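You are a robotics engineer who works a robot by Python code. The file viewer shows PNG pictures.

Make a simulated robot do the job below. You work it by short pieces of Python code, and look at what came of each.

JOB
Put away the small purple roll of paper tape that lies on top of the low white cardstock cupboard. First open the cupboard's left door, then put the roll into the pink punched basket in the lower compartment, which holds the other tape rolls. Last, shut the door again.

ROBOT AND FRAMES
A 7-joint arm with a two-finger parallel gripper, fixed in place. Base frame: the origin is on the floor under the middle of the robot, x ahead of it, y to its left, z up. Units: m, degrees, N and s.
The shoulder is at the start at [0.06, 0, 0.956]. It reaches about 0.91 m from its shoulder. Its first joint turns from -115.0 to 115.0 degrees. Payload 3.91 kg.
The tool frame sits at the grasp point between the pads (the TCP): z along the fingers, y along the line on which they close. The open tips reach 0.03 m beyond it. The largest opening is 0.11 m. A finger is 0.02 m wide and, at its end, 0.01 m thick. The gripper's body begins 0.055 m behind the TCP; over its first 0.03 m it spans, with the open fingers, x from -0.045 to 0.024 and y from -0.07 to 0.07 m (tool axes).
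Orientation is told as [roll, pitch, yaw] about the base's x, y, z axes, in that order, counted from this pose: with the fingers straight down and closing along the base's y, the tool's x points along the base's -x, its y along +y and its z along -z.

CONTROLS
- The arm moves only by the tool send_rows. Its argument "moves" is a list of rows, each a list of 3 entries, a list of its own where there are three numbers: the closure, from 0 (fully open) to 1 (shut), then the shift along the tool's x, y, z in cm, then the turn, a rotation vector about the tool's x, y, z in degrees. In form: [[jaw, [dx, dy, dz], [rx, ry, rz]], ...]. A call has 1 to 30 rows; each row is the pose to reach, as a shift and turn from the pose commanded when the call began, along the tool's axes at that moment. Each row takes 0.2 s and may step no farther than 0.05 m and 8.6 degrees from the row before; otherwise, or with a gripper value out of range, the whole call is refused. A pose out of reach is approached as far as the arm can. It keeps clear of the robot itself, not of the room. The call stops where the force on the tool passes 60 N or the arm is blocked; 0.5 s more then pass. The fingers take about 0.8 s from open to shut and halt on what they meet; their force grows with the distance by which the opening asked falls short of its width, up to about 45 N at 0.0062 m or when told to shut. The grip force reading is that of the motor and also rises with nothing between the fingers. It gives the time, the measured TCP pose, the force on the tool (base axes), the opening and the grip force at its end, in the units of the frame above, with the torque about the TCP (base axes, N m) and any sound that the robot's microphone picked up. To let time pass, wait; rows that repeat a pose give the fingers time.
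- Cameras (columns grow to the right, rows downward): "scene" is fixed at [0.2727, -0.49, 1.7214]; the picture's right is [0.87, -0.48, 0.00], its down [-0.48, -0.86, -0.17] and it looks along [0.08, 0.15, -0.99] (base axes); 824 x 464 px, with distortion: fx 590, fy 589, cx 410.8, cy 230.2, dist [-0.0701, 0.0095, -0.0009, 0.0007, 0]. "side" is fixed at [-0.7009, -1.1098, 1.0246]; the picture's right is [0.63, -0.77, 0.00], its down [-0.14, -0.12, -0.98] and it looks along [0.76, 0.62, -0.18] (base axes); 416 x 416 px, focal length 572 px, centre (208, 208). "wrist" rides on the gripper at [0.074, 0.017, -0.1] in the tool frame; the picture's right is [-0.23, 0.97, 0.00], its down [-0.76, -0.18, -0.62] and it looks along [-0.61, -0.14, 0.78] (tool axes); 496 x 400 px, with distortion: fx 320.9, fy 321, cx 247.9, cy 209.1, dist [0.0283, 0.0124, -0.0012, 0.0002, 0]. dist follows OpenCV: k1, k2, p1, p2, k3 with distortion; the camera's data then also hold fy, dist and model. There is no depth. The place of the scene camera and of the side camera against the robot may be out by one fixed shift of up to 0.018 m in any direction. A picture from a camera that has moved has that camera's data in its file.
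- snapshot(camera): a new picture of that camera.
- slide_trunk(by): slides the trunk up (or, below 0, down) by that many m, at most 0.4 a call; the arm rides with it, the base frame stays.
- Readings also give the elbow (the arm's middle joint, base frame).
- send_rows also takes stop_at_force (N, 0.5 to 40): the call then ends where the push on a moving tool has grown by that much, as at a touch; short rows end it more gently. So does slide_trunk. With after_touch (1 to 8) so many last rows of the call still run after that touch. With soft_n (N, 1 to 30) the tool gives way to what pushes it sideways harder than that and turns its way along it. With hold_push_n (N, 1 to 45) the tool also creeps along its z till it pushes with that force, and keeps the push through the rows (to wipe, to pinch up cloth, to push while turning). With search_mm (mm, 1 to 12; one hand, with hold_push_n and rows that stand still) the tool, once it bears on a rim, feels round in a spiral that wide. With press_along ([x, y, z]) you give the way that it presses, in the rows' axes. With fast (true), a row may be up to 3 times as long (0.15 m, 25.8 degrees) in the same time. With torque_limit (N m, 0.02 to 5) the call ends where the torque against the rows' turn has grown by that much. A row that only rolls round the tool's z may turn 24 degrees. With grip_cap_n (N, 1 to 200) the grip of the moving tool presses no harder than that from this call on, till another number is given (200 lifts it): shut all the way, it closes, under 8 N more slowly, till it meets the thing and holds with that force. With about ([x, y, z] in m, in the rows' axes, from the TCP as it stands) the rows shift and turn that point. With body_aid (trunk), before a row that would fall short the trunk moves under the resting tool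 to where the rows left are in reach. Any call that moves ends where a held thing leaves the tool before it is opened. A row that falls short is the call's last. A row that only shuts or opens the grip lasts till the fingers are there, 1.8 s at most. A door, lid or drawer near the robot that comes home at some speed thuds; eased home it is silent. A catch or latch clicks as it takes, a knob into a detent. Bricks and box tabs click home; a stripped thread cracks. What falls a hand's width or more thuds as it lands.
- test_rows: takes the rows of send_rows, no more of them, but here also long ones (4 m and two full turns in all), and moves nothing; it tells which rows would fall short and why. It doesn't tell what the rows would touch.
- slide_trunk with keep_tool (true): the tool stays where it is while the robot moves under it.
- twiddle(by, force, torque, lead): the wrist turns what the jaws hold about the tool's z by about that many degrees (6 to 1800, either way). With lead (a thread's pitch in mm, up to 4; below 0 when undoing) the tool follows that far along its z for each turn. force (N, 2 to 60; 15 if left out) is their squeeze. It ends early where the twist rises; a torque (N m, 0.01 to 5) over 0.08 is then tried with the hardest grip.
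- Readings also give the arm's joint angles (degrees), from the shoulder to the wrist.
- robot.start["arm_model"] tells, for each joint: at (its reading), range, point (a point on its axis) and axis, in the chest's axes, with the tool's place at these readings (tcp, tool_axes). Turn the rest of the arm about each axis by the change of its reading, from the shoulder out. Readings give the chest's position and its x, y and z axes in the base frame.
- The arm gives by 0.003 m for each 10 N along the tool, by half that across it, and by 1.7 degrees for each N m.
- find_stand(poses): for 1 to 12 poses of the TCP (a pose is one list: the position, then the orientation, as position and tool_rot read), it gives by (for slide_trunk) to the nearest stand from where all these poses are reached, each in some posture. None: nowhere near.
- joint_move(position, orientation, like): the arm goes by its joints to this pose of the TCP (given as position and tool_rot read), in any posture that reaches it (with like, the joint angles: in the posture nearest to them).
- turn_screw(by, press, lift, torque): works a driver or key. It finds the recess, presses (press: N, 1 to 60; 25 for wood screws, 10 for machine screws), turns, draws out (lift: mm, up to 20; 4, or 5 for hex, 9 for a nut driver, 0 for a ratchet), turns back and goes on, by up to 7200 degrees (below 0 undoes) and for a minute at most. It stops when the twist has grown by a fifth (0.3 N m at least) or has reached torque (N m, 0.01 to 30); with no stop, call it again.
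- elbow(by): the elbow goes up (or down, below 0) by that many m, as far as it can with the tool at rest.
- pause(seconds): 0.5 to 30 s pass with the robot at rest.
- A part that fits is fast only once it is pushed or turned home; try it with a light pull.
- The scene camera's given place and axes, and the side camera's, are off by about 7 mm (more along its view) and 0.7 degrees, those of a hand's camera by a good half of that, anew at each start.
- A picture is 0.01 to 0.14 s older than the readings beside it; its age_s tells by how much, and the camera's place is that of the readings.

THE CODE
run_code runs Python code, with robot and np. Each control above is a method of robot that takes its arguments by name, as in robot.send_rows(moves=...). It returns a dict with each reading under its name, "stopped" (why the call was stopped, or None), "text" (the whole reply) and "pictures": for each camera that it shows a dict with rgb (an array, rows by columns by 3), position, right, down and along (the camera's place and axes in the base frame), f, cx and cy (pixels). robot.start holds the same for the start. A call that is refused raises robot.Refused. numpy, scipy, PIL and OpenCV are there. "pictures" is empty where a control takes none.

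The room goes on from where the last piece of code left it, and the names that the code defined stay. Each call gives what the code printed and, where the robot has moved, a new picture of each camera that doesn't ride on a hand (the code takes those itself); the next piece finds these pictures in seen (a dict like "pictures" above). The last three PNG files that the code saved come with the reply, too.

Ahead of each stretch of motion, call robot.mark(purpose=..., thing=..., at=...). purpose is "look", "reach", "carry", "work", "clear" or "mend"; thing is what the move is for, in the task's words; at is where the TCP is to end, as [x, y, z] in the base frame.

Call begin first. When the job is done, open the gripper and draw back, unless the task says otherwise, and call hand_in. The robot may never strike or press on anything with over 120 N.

Request:
begin()

```text
The code runs in /workdir/runs/start0.
time_s: 0.0
position: [0.1948, -0.3181, 1.082]
tool_rot: [0.0, -0.1, 0.0]
wrist_force: [-0.2, -0.6, -0.9]
torque: [-0.02, 0.02, 0.03]
width: 0.11
finger_force: 0.1
joint angles: [60.4, 0.0, -6.6, 107.2, 0.0, 72.9, -67.0]
elbow: [0.0742, -0.0354, 1.3437]
trunk travel left (down, up): [-0.541, 0.449]
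chest position: [-0.0006, -0.0002, 0.9561]
chest axes: [[1.0, -0.0001, -0.0001], [0.0001, 1.0, 0.0], [0.0001, 0.0, 1.0]]
at 0 s; pictures: scene, side
```

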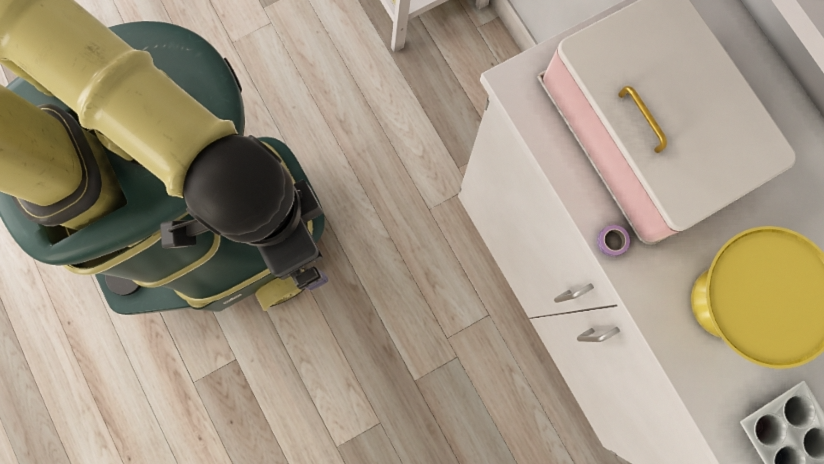

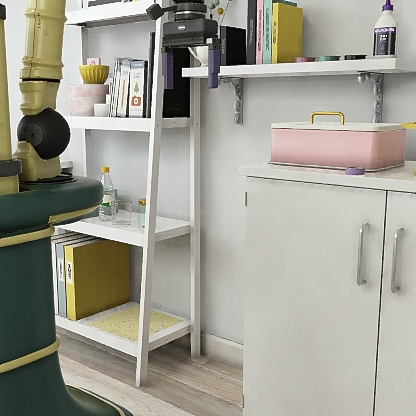

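```python
from PIL import Image
import cv2
s=robot.start
print({k:v for k,v in s.items() if k not in('pictures','text')})
for k,p in s['pictures'].items():
    print(k,{a:b for a,b in p.items() if a!='rgb'})
w=robot.snapshot(camera='wrist')
print({a:b for a,b in w['pictures']['wrist'].items() if a!='rgb'})
def save(p,name,scale=2,box=None):
    im=Image.fromarray(np.asarray(p['rgb']).astype(np.uint8))
    if box: im=im.crop(box)
    im=im.resize((int(im.width*scale),int(im.height*scale)),Image.BICUBIC)
    im.save(name)
save(s['pictures']['scene'],'scene.png',2)
save(s['pictures']['side'],'side.png',3)
save(w['pictures']['wrist'],'wrist.png',2)
```

```text
{'stopped': None, 'time_s': 0.0, 'position': [0.1948, -0.3181, 1.082], 'tool_rot': [0.0, -0.1, 0.0], 'wrist_force': [-0.2, -0.6, -0.9], 'torque': [-0.02, 0.02, 0.03], 'width': 0.11, 'finger_force': 0.1, 'joint angles': [60.4, 0.0, -6.6, 107.2, 0.0, 72.9, -67.0], 'elbow': [0.0742, -0.0354, 1.3437], 'trunk travel left (down, up)': [-0.541, 0.449], 'chest position': [-0.0006, -0.0002, 0.9561], 'chest axes': [[1.0, -0.0001, -0.0001], [0.0001, 1.0, 0.0], [0.0001, 0.0, 1.0]], 'arm_model': {'at': [60.39, -0.02, -6.59, 107.17, 0.0, 72.86, -66.97], 'range': [[-112.0, 112.0], [-18.0, 155.0], [-147.0, 147.0], [2.0, 147.0], [-164.0, 164.0], [-115.0, 115.0], [-172.0, 172.0]], 'point': [[0.0599, 0.0, -0.0998], [0.0599, 0.0, 0.0002], [0.0599, 0.0, 0.1168], [0.0745, -0.0344, 0.3887], [0.1161, -0.1323, 0.3952], [0.1952, -0.3185, 0.3327], [0.1952, -0.3185, 0.2627]], 'axis': [[0.0001, 0.0, -1.0], [0.8694, 0.4941, 0.0001], [-0.0002, 0.0003, 1.0], [0.9204, 0.3911, 0.0001], [0.3737, -0.8794, -0.2948], [0.9203, 0.3911, 0.0001], [0.0, 0.0001, -1.0]], 'slides': [False, False, False, False, False, False, False], 'tcp': [0.1952, -0.3185, 0.1277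], 'tool_axes': [[-1.0, 0.0001, 0.0], [0.0001, 1.0, 0.0001], [0.0, 0.0001, -1.0]]}}
scene {'position': array([ 0.2727, -0.49  ,  1.7214]), 'right': array([ 0.8748, -0.4846,  0.    ]), 'down': array([-0.4776, -0.8621, -0.1696]), 'along': array([ 0.0822,  0.1483, -0.9855]), 'f': 590.0, 'cx': 410.8, 'cy': 230.2, 'fy': 589.0, 'dist': array([-0.0701,  0.0095, -0.0009,  0.0007,  0.    ]), 'model': 'radial', 'age_s': 0.061}
wrist {'position': array([ 0.1236, -0.303 ,  1.1821]), 'right': array([2.266e-01, 9.740e-01, 6.000e-04]), 'down': array([ 0.7613, -0.1774,  0.6237]), 'along': array([ 0.6075, -0.1409, -0.7817]), 'f': 320.9, 'cx': 247.9, 'cy': 209.1, 'fy': 321.0, 'dist': array([ 0.0283,  0.0124, -0.0012,  0.0002,  0.    ]), 'model': 'radial', 'age_s': 0.019}
side {'position': array([-0.7009, -1.1098,  1.0246]), 'right': array([ 0.6338, -0.7735,  0.    ]), 'down': array([-0.1414, -0.1159, -0.9831]), 'along': array([ 0.7605,  0.6231, -0.1828]), 'f': 571.5, 'cx': 208.0, 'cy': 208.0, 'age_s': 0.111}
{'position': array([ 0.1236, -0.303 ,  1.1821]), 'right': array([2.266e-01, 9.740e-01, 6.000e-04]), 'down': array([ 0.7613, -0.1774,  0.6237]), 'along': array([ 0.6075, -0.1409, -0.7817]), 'f': 320.9, 'cx': 247.9, 'cy': 209.1, 'fy': 321.0, 'dist': array([ 0.0283,  0.0124, -0.0012,  0.0002,  0.    ]), 'model': 'radial', 'age_s': 0.019}
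at 0 s; pictures: scene.png, side.png, wrist.png
```

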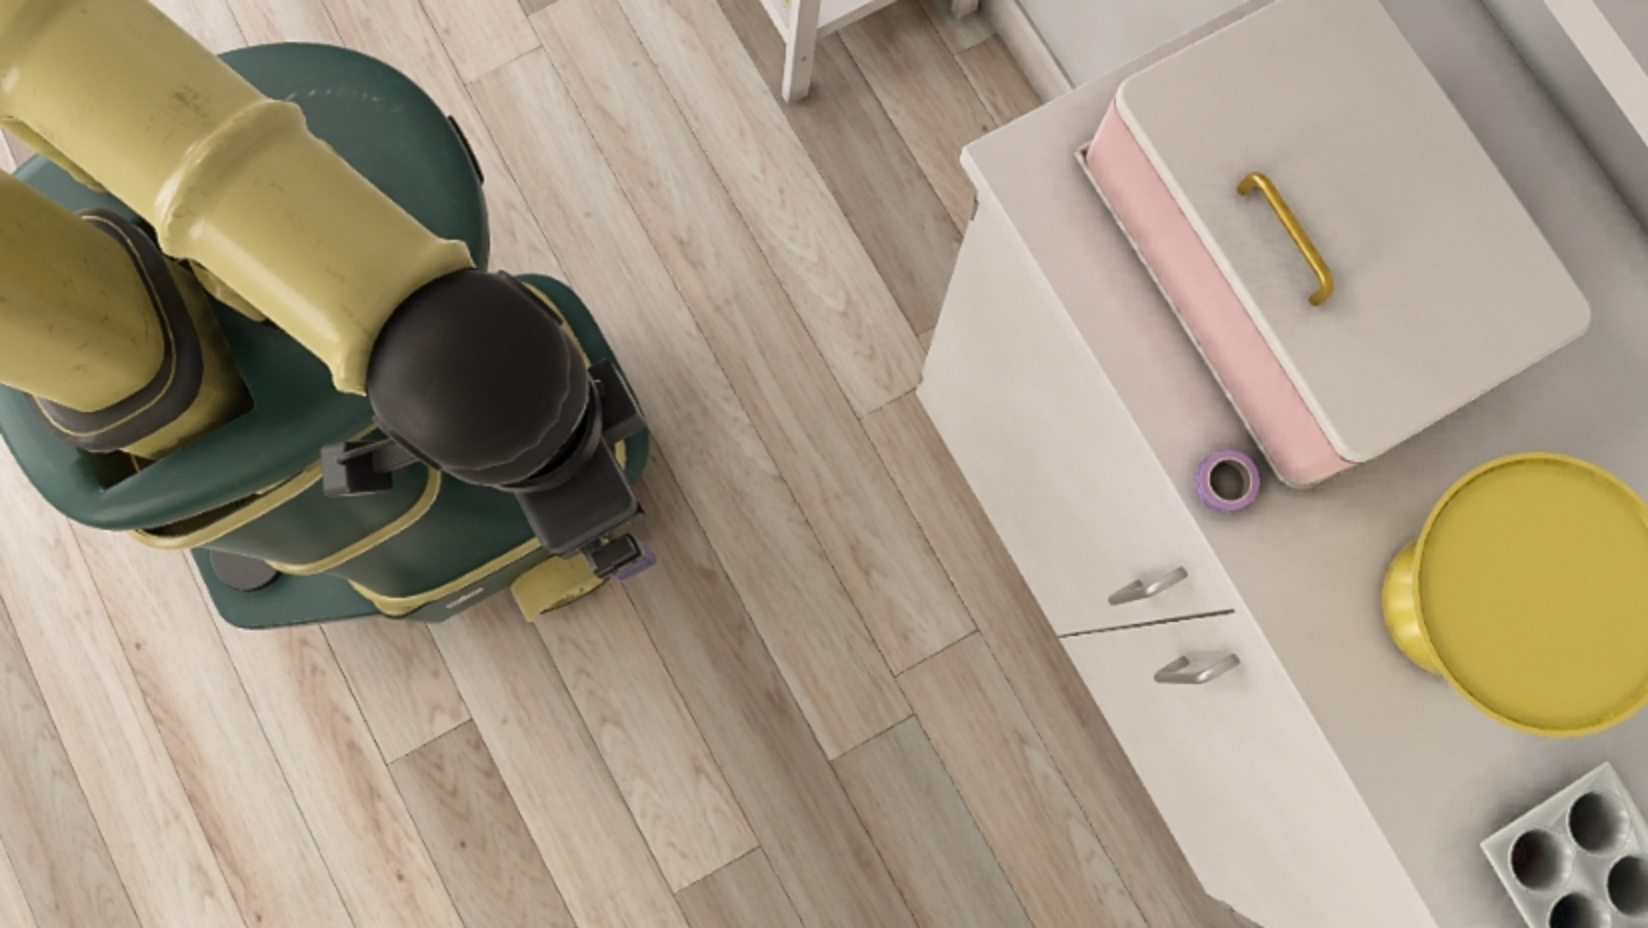

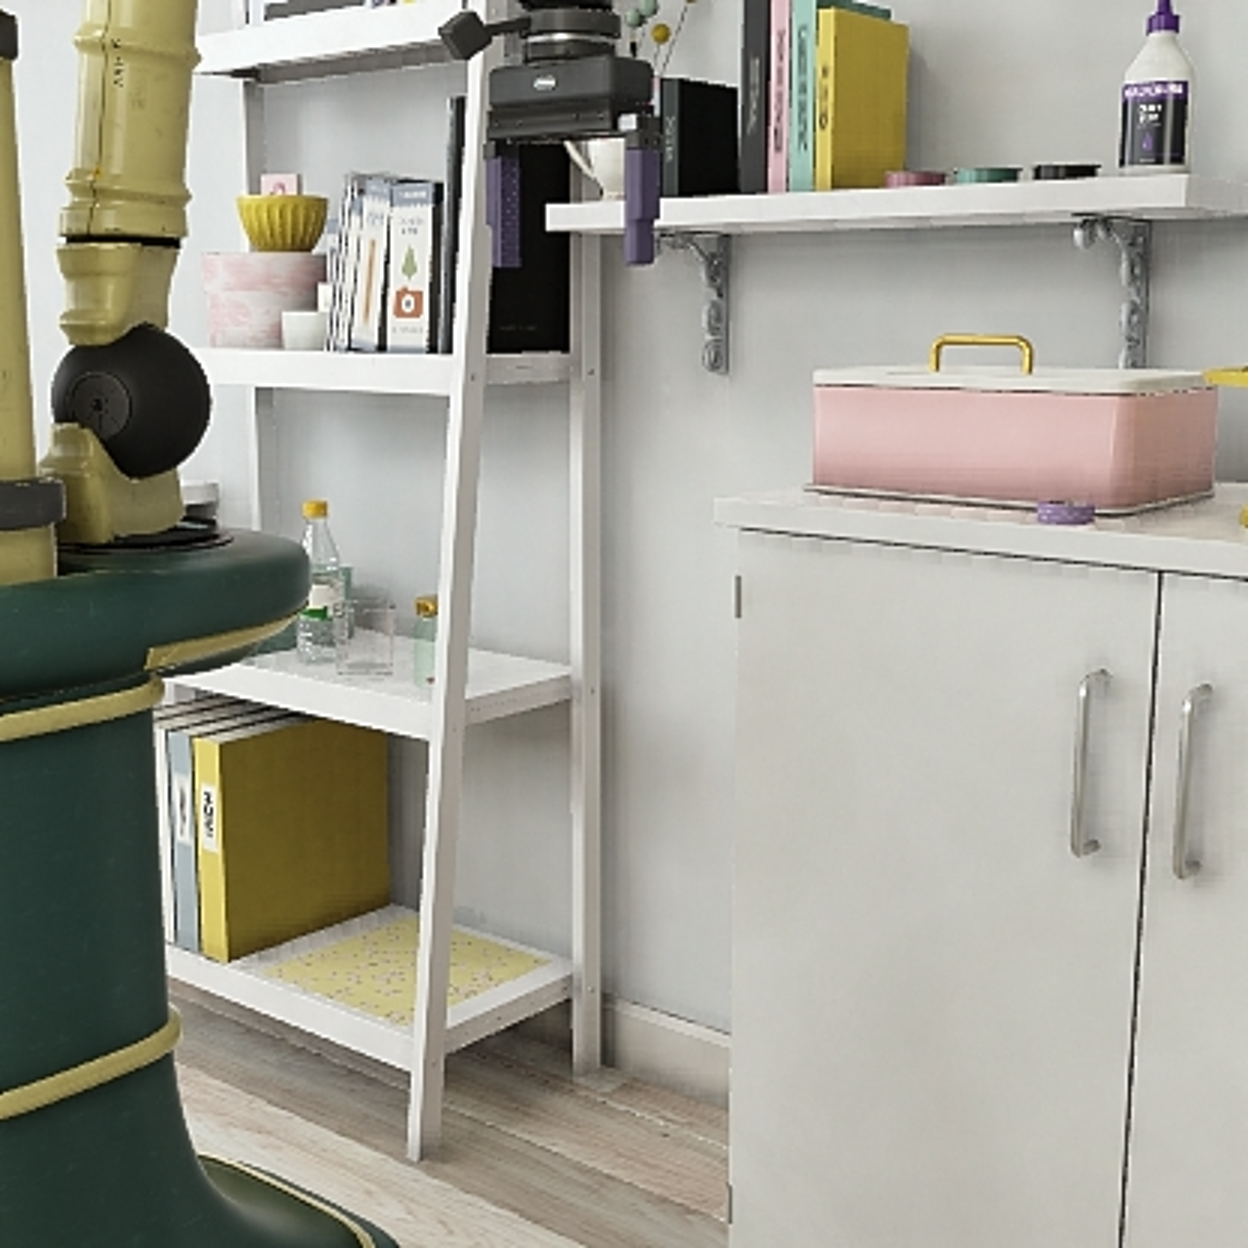

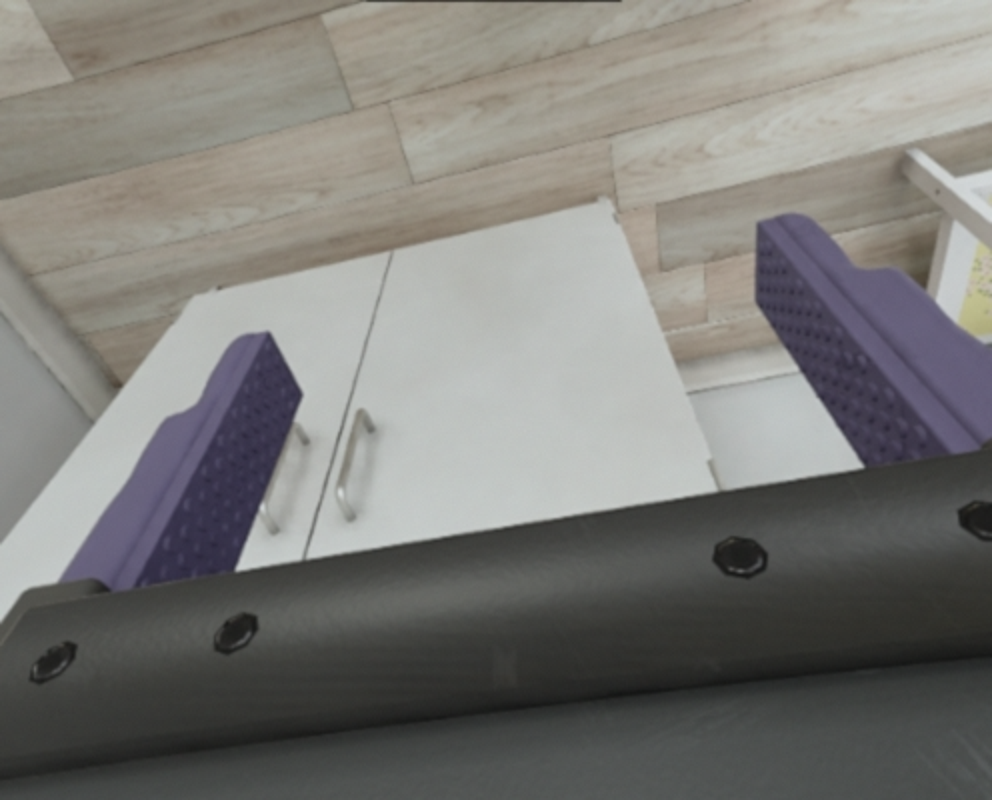

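```python
P0={'scene':s['pictures']['scene'],'side':s['pictures']['side'],'wrist':w['pictures']['wrist']}
def ray(p,u,v):
    K=np.array([[p['f'],0,p['cx']],[0,p.get('fy',p['f']),p['cy']],[0,0,1.]])
    d=np.array(p.get('dist',np.zeros(5)),float)
    x,y=cv2.undistortPoints(np.array([[[u,v]]],float),K,d)[0,0]
    r=x*np.array(p['right'])+y*np.array(p['down'])+np.array(p['along'])
    return np.array(p['position'],float),r/np.linalg.norm(r)
def proj(p,X):
    X=np.atleast_2d(np.array(X,float))-p['position']
    c=np.stack([X@p['right'],X@p['down'],X@p['along']],1)
    K=np.array([[p['f'],0,p['cx']],[0,p.get('fy',p['f']),p['cy']],[0,0,1.]])
    d=np.array(p.get('dist',np.zeros(5)),float)
    return cv2.projectPoints(c,np.zeros(3),np.zeros(3),K,d)[0][:,0].squeeze()
def tri(obs):
    A=np.zeros((3,3));b=np.zeros(3);rs=[]
    for p,u,v in obs:
        o,d=ray(p,u,v);M=np.eye(3)-np.outer(d,d);A+=M;b+=M@o;rs.append((o,M))
    X=np.linalg.solve(A,b)
    return X.round(4),[round(float(np.linalg.norm(M@(X-o))),4) for o,M in rs]
def onplane(p,u,v,ax,val):
    o,d=ray(p,u,v);return (o+d*(val-o[ax])/d[ax]).round(4)
from PIL import ImageDraw
def zoom(p,box,scale,name=None,step=10,pts=None):
    im=Image.fromarray(np.asarray(p['rgb']).astype(np.uint8)).crop(box)
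    im=im.resize((im.width*scale,im.height*scale),Image.BICUBIC)
    d=ImageDraw.Draw(im)
    for u in range((box[0]//step+1)*step,box[2],step):
        X=(u-box[0]+.5)*scale; d.line([(X,0),(X,8)],fill='red'); d.text((X+2,8),str(u),fill='red')
    for v in range((box[1]//step+1)*step,box[3],step):
        Y=(v-box[1]+.5)*scale; d.line([(0,Y),(8,Y)],fill='red'); d.text((10,Y-4),str(v),fill='red')
    if pts is not None:
        for u,v in np.atleast_2d(pts):
            X=(u-box[0]+.5)*scale;Y=(v-box[1]+.5)*scale
            d.ellipse([X-3,Y-3,X+3,Y+3],outline='lime')
    if name: im.save(name)
    return im
zoom(P0['scene'],(520,200,680,360),6,'a.png')
zoom(P0['side'],(316,150,416,310),6,'b.png')
zoom(P0['wrist'],(110,170,230,290),8,'c.png')
```

```text
at 0 s; pictures: a.png, b.png, c.png
```

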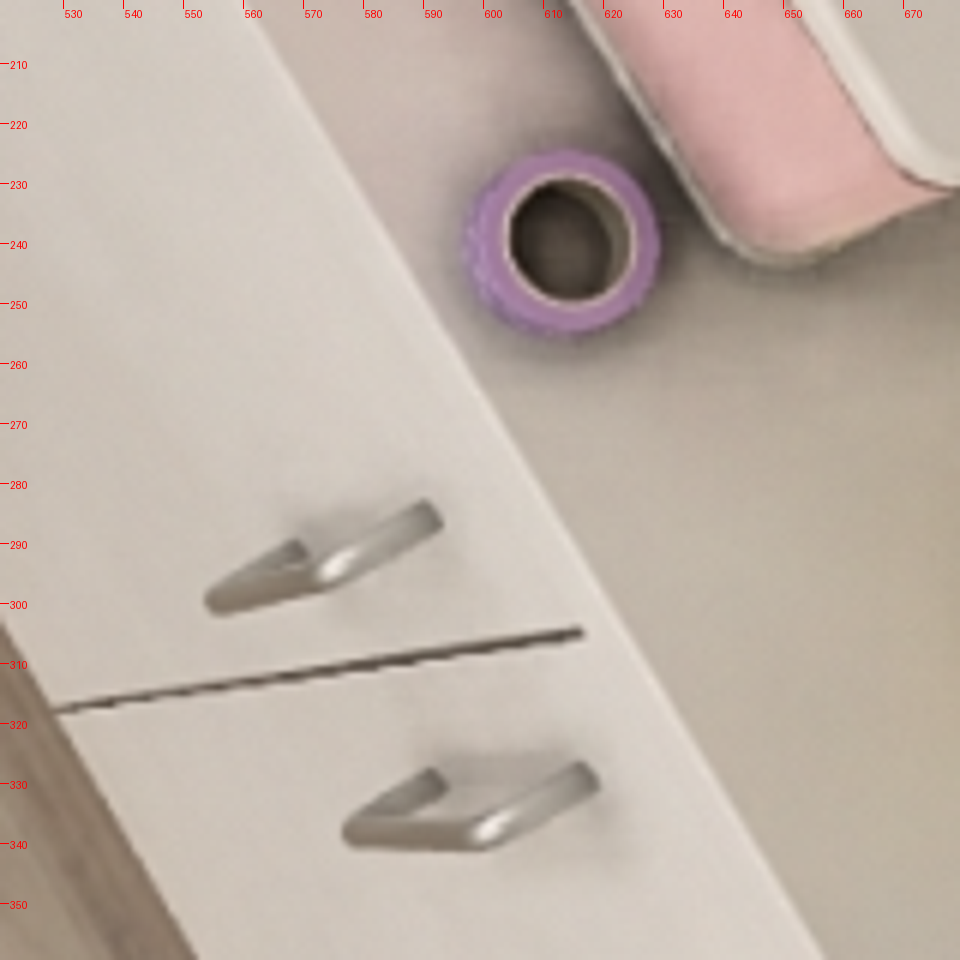

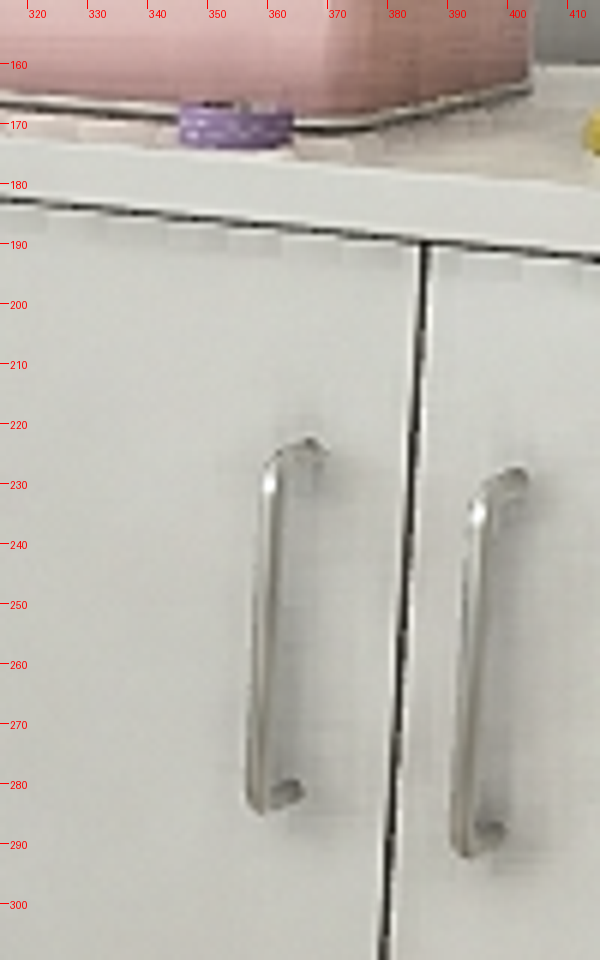

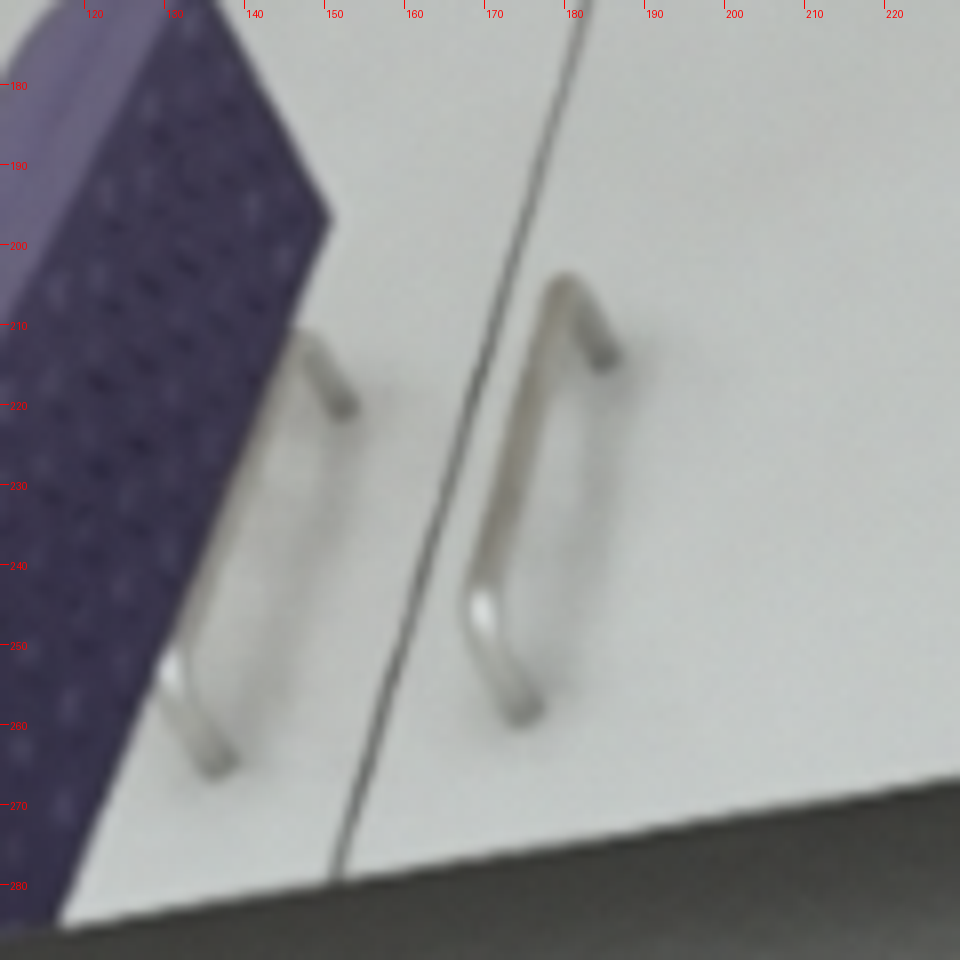

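```python
S,D,W=P0['scene'],P0['side'],P0['wrist']
def rep(n,a=None,b=None,c=None):
    o=[(p,*x) for p,x in ((S,a),(D,b),(W,c)) if x is not None]
    print(n,tri(o))
    if len(o)==3:
        print('    SD',tri(o[:2]),'SW',tri([o[0],o[2]]),'DW',tri(o[1:]))
rep('L top foot',(591,285),(367.5,224.5),(175,258))
rep('L bot foot',(569,291.5),(363.8,281.3),(185,214))
rep('R top foot',(617,328.5),(401.5,229.3),(137,264.5))
rep('R bot foot',(592,329.5),(397.5,288.2),(152.3,220.3))
rep('L bot corner',(555.5,299.5),(358.3,283.3),(180,205.3))
rep('gap top',(616.5,305),(386.3,190))
rep('gap bot',(529,318),None,(195.5,125))
rep('roll top',(614.5,239),(354.8,167.5))
rep('top corner',(481,76),(238,166))
zoom(P0['scene'],(440,50,560,210),6,'a.png')
zoom(P0['side'],(200,150,300,416),4,'b.png')
zoom(P0['wrist'],(270,80,390,260),6,'c.png')
```

```text
L top foot (array([ 0.5705, -0.5633,  0.7337]), [0.0082, 0.0048, 0.007])
    SD (array([ 0.5708, -0.5652,  0.7385]), [0.0054, 0.0054]) SW (array([ 0.5829, -0.5708,  0.7113]), [0.0018, 0.0018]) DW (array([ 0.5647, -0.5594,  0.7353]), [0.0036, 0.0036])
L bot foot (array([ 0.5686, -0.5634,  0.5939]), [0.0096, 0.0052, 0.007])
    SD (array([ 0.5695, -0.5654,  0.598 ]), [0.0067, 0.0067]) SW (array([ 0.5833, -0.5725,  0.5627]), [0.0018, 0.0018]) DW (array([ 0.5623, -0.5591,  0.5961]), [0.0027, 0.0027])
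R top foot (array([ 0.5703, -0.6464,  0.7343]), [0.0084, 0.005, 0.0068])
    SD (array([ 0.5708, -0.6477,  0.7389]), [0.0057, 0.0057]) SW (array([ 0.5823, -0.6565,  0.7127]), [0.0012, 0.0012]) DW (array([ 0.5644, -0.642 ,  0.7356]), [0.0032, 0.0032])
R bot foot (array([ 0.5694, -0.6467,  0.5941]), [0.0095, 0.0053, 0.0069])
    SD (array([ 0.5706, -0.6482,  0.5982]), [0.0067, 0.0067]) SW (array([ 0.5835, -0.6586,  0.5643]), [0.001, 0.001]) DW (array([ 0.563 , -0.6421,  0.5961]), [0.0026, 0.0026])
L bot corner (array([ 0.5376, -0.5636,  0.5972]), [0.0093, 0.0051, 0.0061])
    SD (array([ 0.5383, -0.5655,  0.6008]), [0.0067, 0.0067]) SW (array([ 0.5506, -0.5724,  0.5684]), [0.0019, 0.0019]) DW (array([ 0.5321, -0.5593,  0.5992]), [0.002, 0.002])
gap top (array([ 0.5638, -0.6059,  0.8259]), [0.0024, 0.0024])
gap bot (array([ 0.5934, -0.6237, -0.0126]), [0.0008, 0.0008])
roll top (array([ 0.5973, -0.514 ,  0.8686]), [0.0055, 0.0055])
top corner (array([ 0.5582, -0.1918,  0.8515]), [0.006, 0.006])
at 0 s; pictures: a.png, b.png, c.png
```

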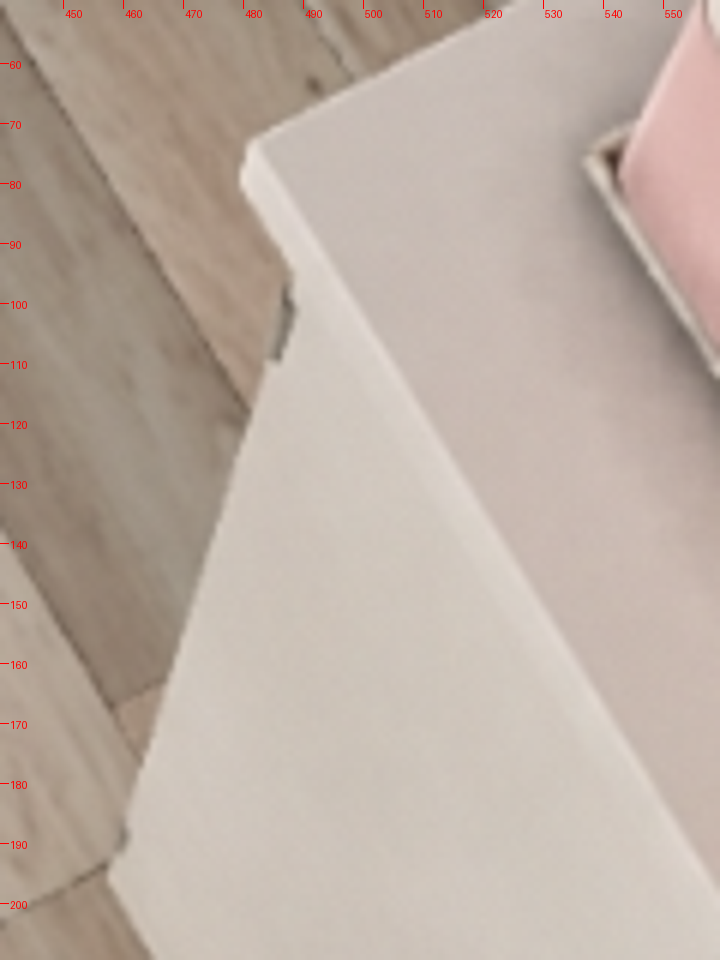

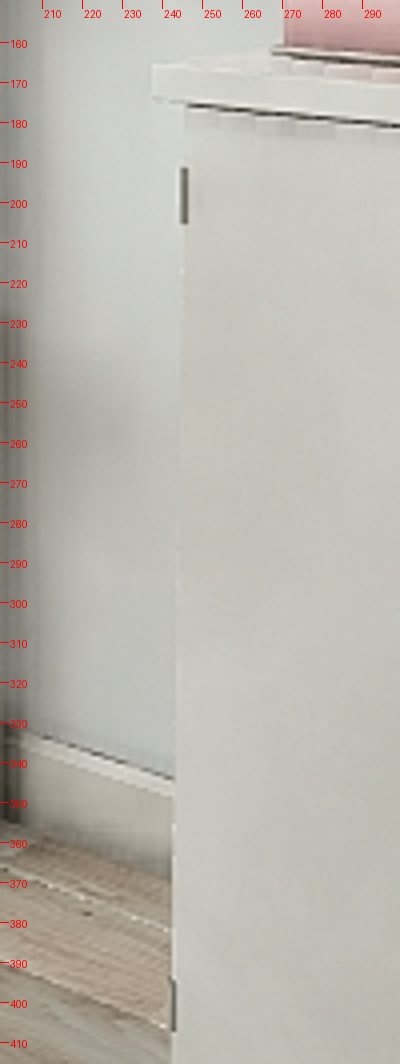

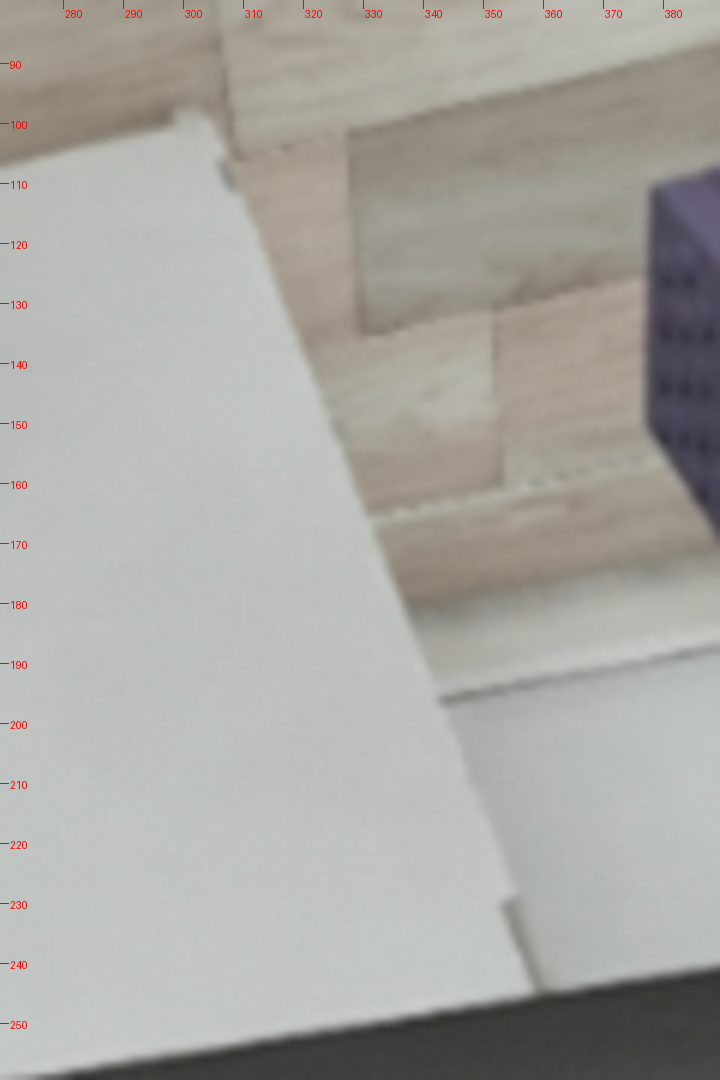

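```python
rep('hinge up top',(487.5,97.5),(245.5,191.3))
rep('hinge up bot',(485.3,109.5),(245.5,205.3),(354.5,229.5))
rep('hinge lo top',(460.3,187),(242.7,394),(308,111))
rep('hinge lo bot',(459.3,191),(242.7,407),(306.5,106))
# rectified top views at several heights
def rect(p,z,x0=-0.35,x1=1.05,y0=-1.1,y1=0.4,res=0.0015):
    xs=np.arange(x1,x0,-res);ys=np.arange(y1,y0,-res)
    X,Y=np.meshgrid(xs,ys,indexing='ij')
    pts=np.stack([X.ravel(),Y.ravel(),np.full(X.size,z)],1)-p['position']
    c=np.stack([pts@p['right'],pts@p['down'],pts@p['along']],1)
    x=c[:,0]/c[:,2];y=c[:,1]/c[:,2];r2=x*x+y*y
    k1,k2,p1,p2,_=p.get('dist',np.zeros(5))
    xd=x*(1+k1*r2+k2*r2*r2)+2*p1*x*y+p2*(r2+2*x*x);yd=y*(1+k1*r2+k2*r2*r2)+p1*(r2+2*y*y)+2*p2*x*y
    u=(xd*p['f']+p['cx']).reshape(X.shape).astype(np.float32);v=(yd*p.get('fy',p['f'])+p['cy']).reshape(X.shape).astype(np.float32)
    im=Image.fromarray(cv2.remap(np.asarray(p['rgb']).astype(np.uint8),u,v,cv2.INTER_CUBIC))
    d=ImageDraw.Draw(im)
    for gx in np.arange(np.ceil(x0*10)/10,x1,0.1):
        r=(x1-gx)/res;d.line([(0,r),(im.width,r)],fill=(0,120,255),width=1);d.text((2,r),'%.1f'%gx,fill='red')
    for gy in np.arange(np.ceil(y0*10)/10,y1,0.1):
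        c_=(y1-gy)/res;d.line([(c_,0),(c_,im.height)],fill=(0,120,255),width=1);d.text((c_+2,2),'%.1f'%gy,fill='red')
    return im
rect(S,0.15).save('a.png');rect(S,0.85).save('b.png')
zoom(S,(60,100,360,330),4,'c.png',step=20)
```

```text
hinge up top (array([ 0.5717, -0.2076,  0.7817]), [0.0054, 0.0054])
hinge up bot (array([ 0.5681, -0.2074,  0.7391]), [0.0111, 0.0049, 0.009])
    SD (array([ 0.5684, -0.2125,  0.7434]), [0.0069, 0.0069]) SW (array([ 0.5825, -0.2027,  0.7138]), [0.0071, 0.0071]) DW (array([ 0.5611, -0.2045,  0.7422]), [0.0042, 0.0042])
hinge lo top (array([ 0.5659, -0.2095,  0.1769]), [0.0132, 0.0055, 0.0098])
    SD (array([ 0.57  , -0.2118,  0.179 ]), [0.0088, 0.0088]) SW (array([ 0.5945, -0.1994,  0.0855]), [0.0034, 0.0034]) DW (array([ 0.5558, -0.2078,  0.1836]), [0.0029, 0.0029])
hinge lo bot (array([ 0.5659, -0.2097,  0.1353]), [0.014, 0.0053, 0.0107])
    SD (array([ 0.5698, -0.2129,  0.1379]), [0.0091, 0.0091]) SW (array([ 0.5962, -0.1986,  0.0345]), [0.0044, 0.0044]) DW (array([ 0.5563, -0.2071,  0.1417]), [0.0035, 0.0035])
at 0 s; pictures: a.png, b.png, c.png
```

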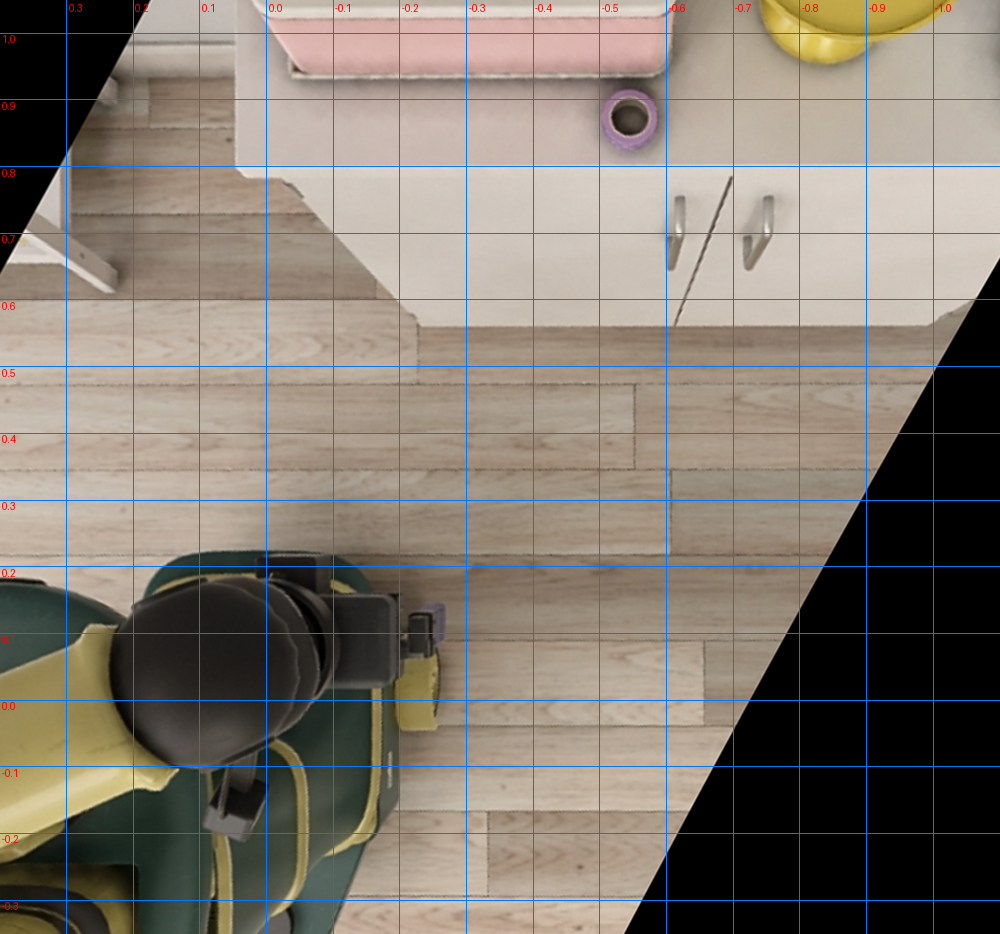

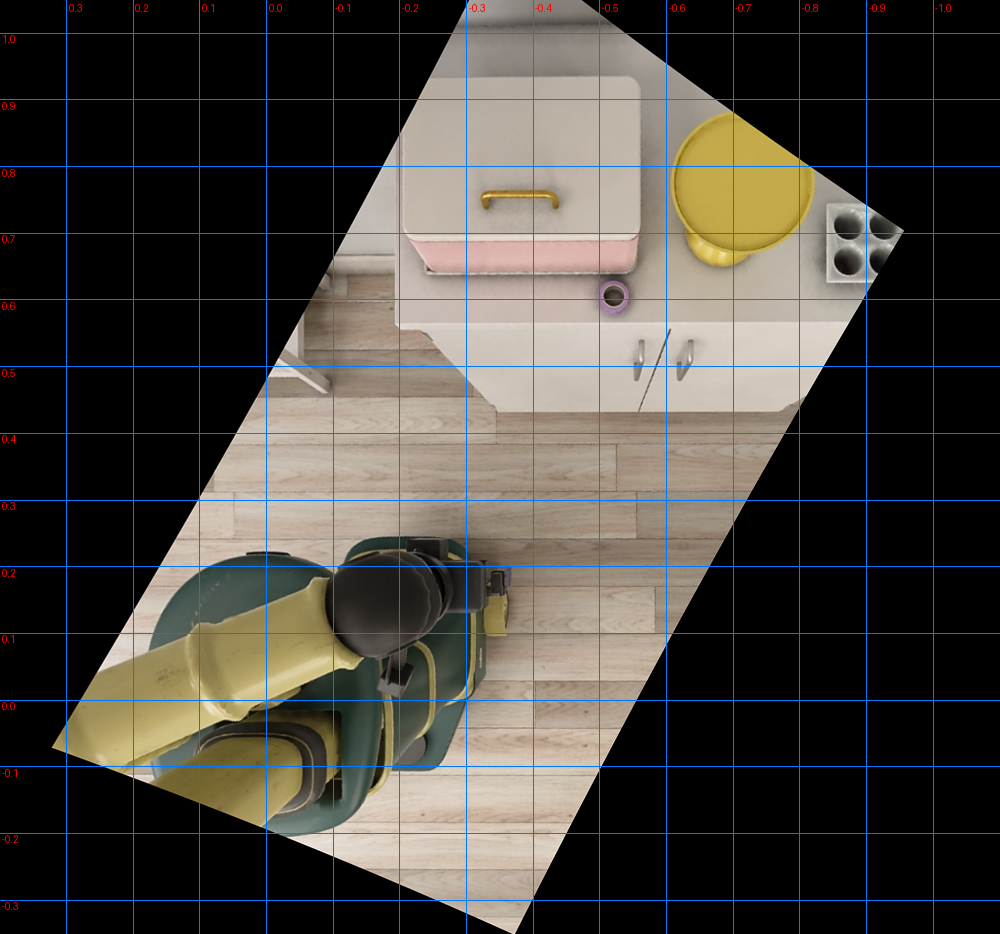

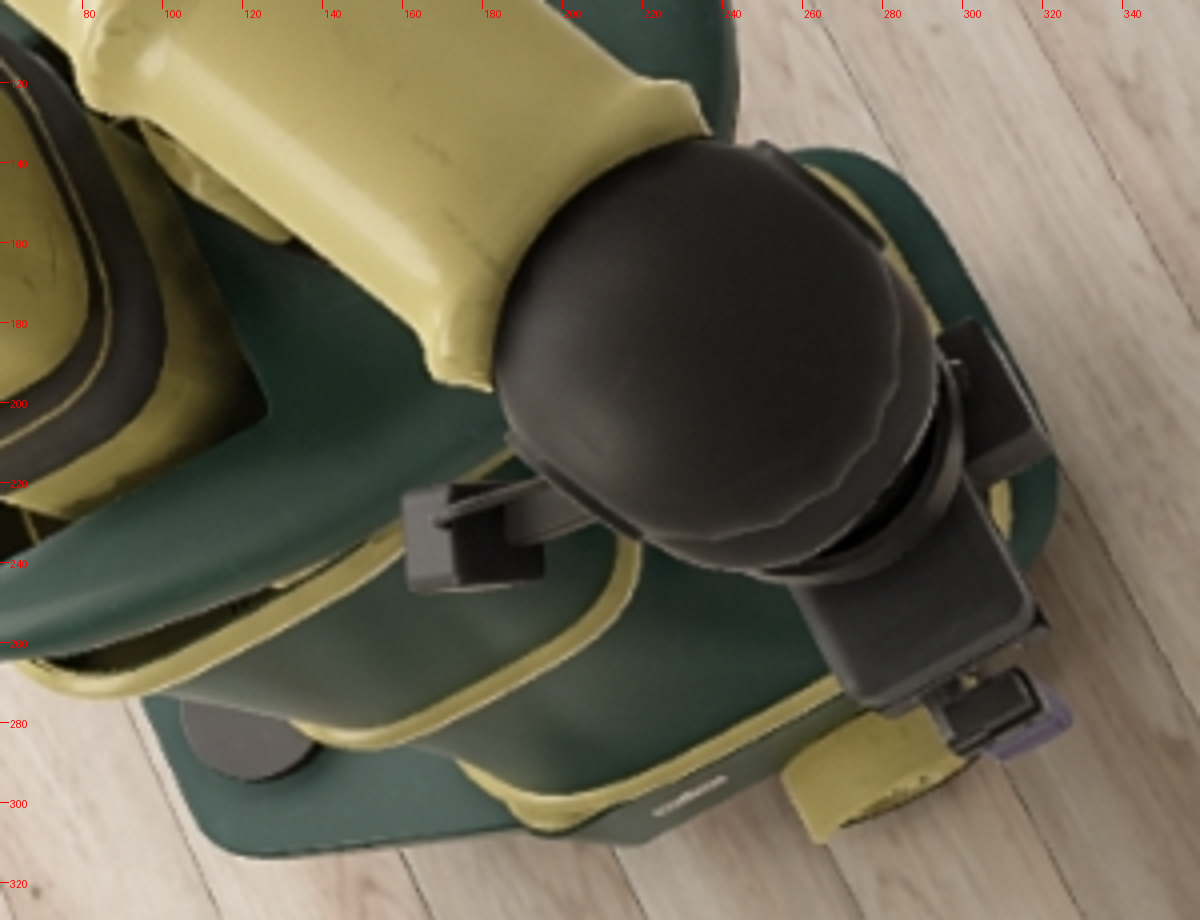

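```python
from scipy.spatial.transform import Rotation as Rot, Slerp
from scipy.optimize import least_squares
AM=s['arm_model'];Q0=np.array(AM['at']);QR=np.array(AM['range'])
PT=np.array(AM['point']);AX=np.array(AM['axis']);AX/=np.linalg.norm(AX,axis=1)[:,None]
R0=np.diag([-1.,1,-1])
def rod(a,t):
    K=np.array([[0,-a[2],a[1]],[a[2],0,-a[0]],[-a[1],a[0],0]]);return np.eye(3)+np.sin(t)*K+(1-np.cos(t))*K@K
def fk(q,cz):
    R=np.eye(3);t=np.array([-0.0006,-0.0002,cz]);T=[]
    for i in range(7):
        Ri=rod(AX[i],np.radians(q[i]-Q0[i]));t=t+R@(PT[i]-Ri@PT[i]);R=R@Ri;T.append((R,t))
    return R@np.array(AM['tcp'])+t,R@R0,T
def rpy2R(r): return Rot.from_euler('xyz',r,degrees=True).as_matrix()@R0
def R2rpy(R): return Rot.from_matrix(R@R0.T).as_euler('xyz',degrees=True)
print(fk(s['joint angles'],0.9561)[:2])
for e in (2,60,107,147):
    q=np.array([0,0,0,e,0,0,0.]);p,R,T=fk(q,0);wr=T[4][0]@PT[5]+T[4][1];print(e,wr.round(3),np.linalg.norm(wr-[0.06,0,0]).round(3),(T[2][0]@PT[3]+T[2][1]).round(3))
# finger tips in each camera
p0=np.array(s['position']);Rt=rpy2R(s['tool_rot'])
tips=np.array([[sx*0.01,sy*y,0.03] for sx in(-1,1) for sy in(-1,1) for y in (0.055,0.065)])
tw=p0+tips@Rt.T
zoom(S,(280,250,350,310),12,'a.png',pts=proj(S,tw))
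zoom(D,(135,0,235,100),9,'b.png',pts=proj(D,tw))
zoom(W,(90,80,440,230),4,'c.png',step=20,pts=proj(W,tw))
print(np.c_[tips,proj(S,tw),proj(D,tw),proj(W,tw)].round(3))
```

```text
(array([ 0.19440145, -0.31852826,  1.08351863]), array([[-9.99999774e-01, -1.74201516e-04, -6.49744931e-04],
       [-1.75129304e-04,  9.99998965e-01,  1.42814415e-03],
       [ 6.49495474e-04,  1.42825762e-03, -9.99998769e-01]]))
2 [ 0.07  -0.     0.701] 0.701 [ 0.097 -0.     0.389]
60 [ 0.348 -0.     0.577] 0.645 [ 0.097 -0.     0.389]
107 [ 0.406 -0.     0.334] 0.48 [ 0.097 -0.     0.389]
147 [ 0.298 -0.     0.148] 0.28 [ 0.097 -0.     0.389]
[[-1.00000e-02 -5.50000e-02  3.00000e-02  3.09162e+02  2.69681e+02
   2.10114e+02  8.77790e+01  1.48027e+02  1.95380e+02]
 [-1.00000e-02 -6.50000e-02  3.00000e-02  3.13192e+02  2.77327e+02
   2.14015e+02  8.77020e+01  1.29452e+02  1.98991e+02]
 [-1.00000e-02  5.50000e-02  3.00000e-02  2.66277e+02  1.87823e+02
   1.69854e+02  8.85660e+01  3.74924e+02  1.50489e+02]
 [-1.00000e-02  6.50000e-02  3.00000e-02  2.62513e+02  1.80596e+02
   1.66419e+02  8.86330e+01  3.98356e+02  1.45766e+02]
 [ 1.00000e-02 -5.50000e-02  3.00000e-02  2.93660e+02  2.78107e+02
   2.03719e+02  8.76080e+01  1.29850e+02  1.61158e+02]
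 [ 1.00000e-02 -6.50000e-02  3.00000e-02  2.97661e+02  2.85784e+02
   2.07637e+02  8.75300e+01  1.09856e+02  1.65338e+02]
 [ 1.00000e-02  5.50000e-02  3.00000e-02  2.51110e+02  1.95912e+02
   1.63313e+02  8.84160e+01  3.75822e+02  1.07935e+02]
 [ 1.00000e-02  6.50000e-02  3.00000e-02  2.47378e+02  1.88655e+02
   1.59868e+02  8.84850e+01  4.01536e+02  1.02167e+02]]
at 0 s; pictures: a.png, b.png, c.png
```

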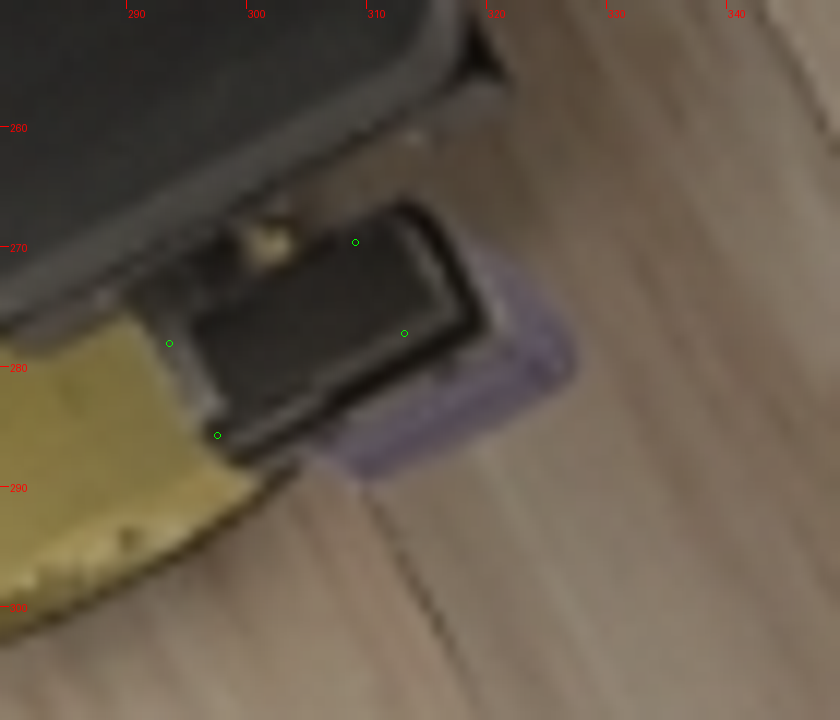

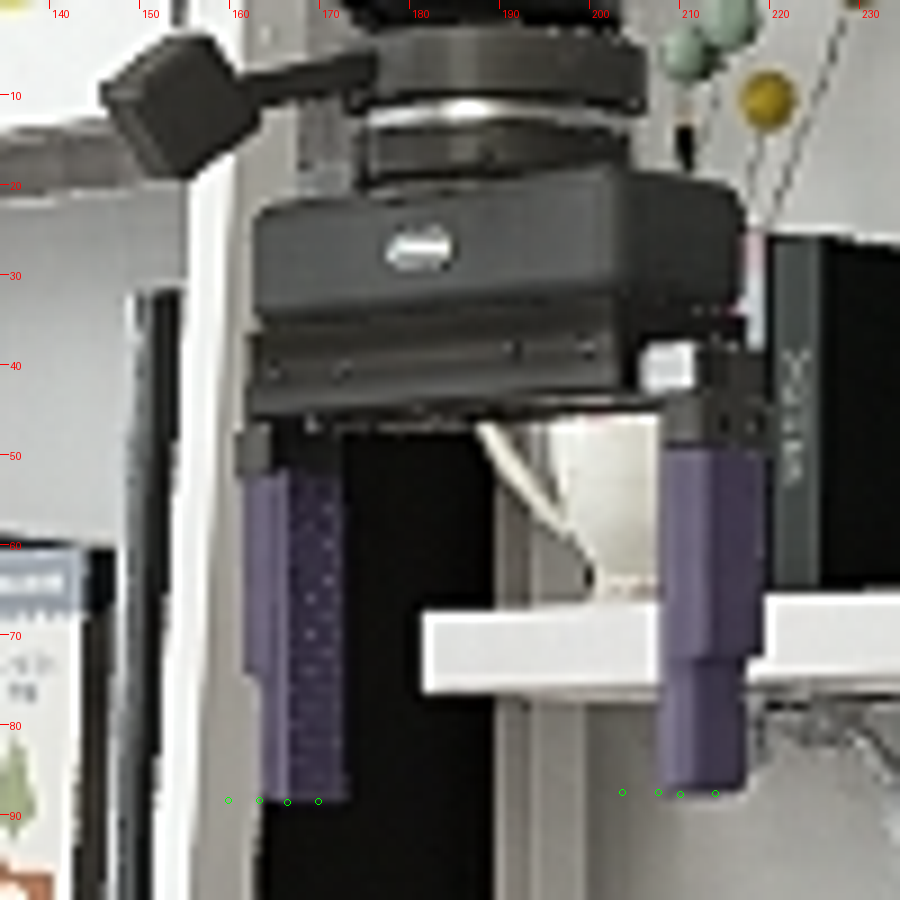

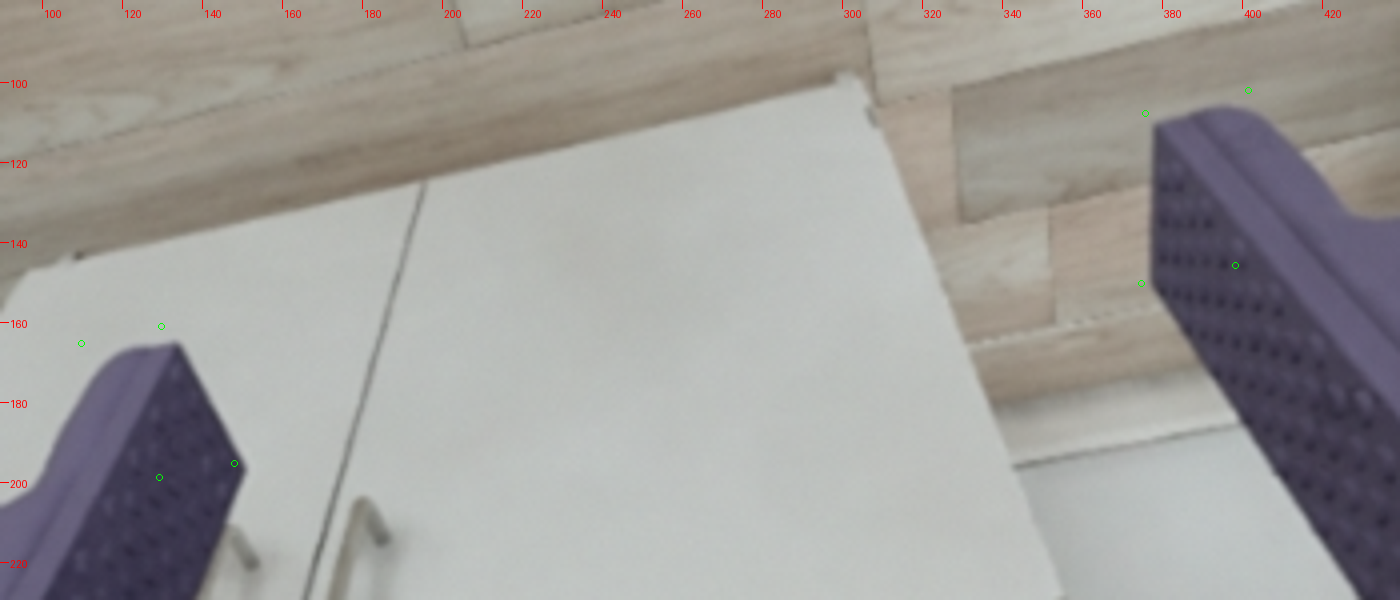

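```python
zoom(S,(400,180,510,390),5,'a.png')
zoom(W,(150,0,330,130),6,'b.png')
im=Image.new('RGB',(1260,420))
im.paste(zoom(S,(370,10,430,70),7),(0,0));im.paste(zoom(D,(110,345,170,405),7),(420,0));im.paste(zoom(W,(436,55,496,115),7),(840,0));im.save('c.png')
```

```text
at 0 s; pictures: a.png, b.png, c.png
```

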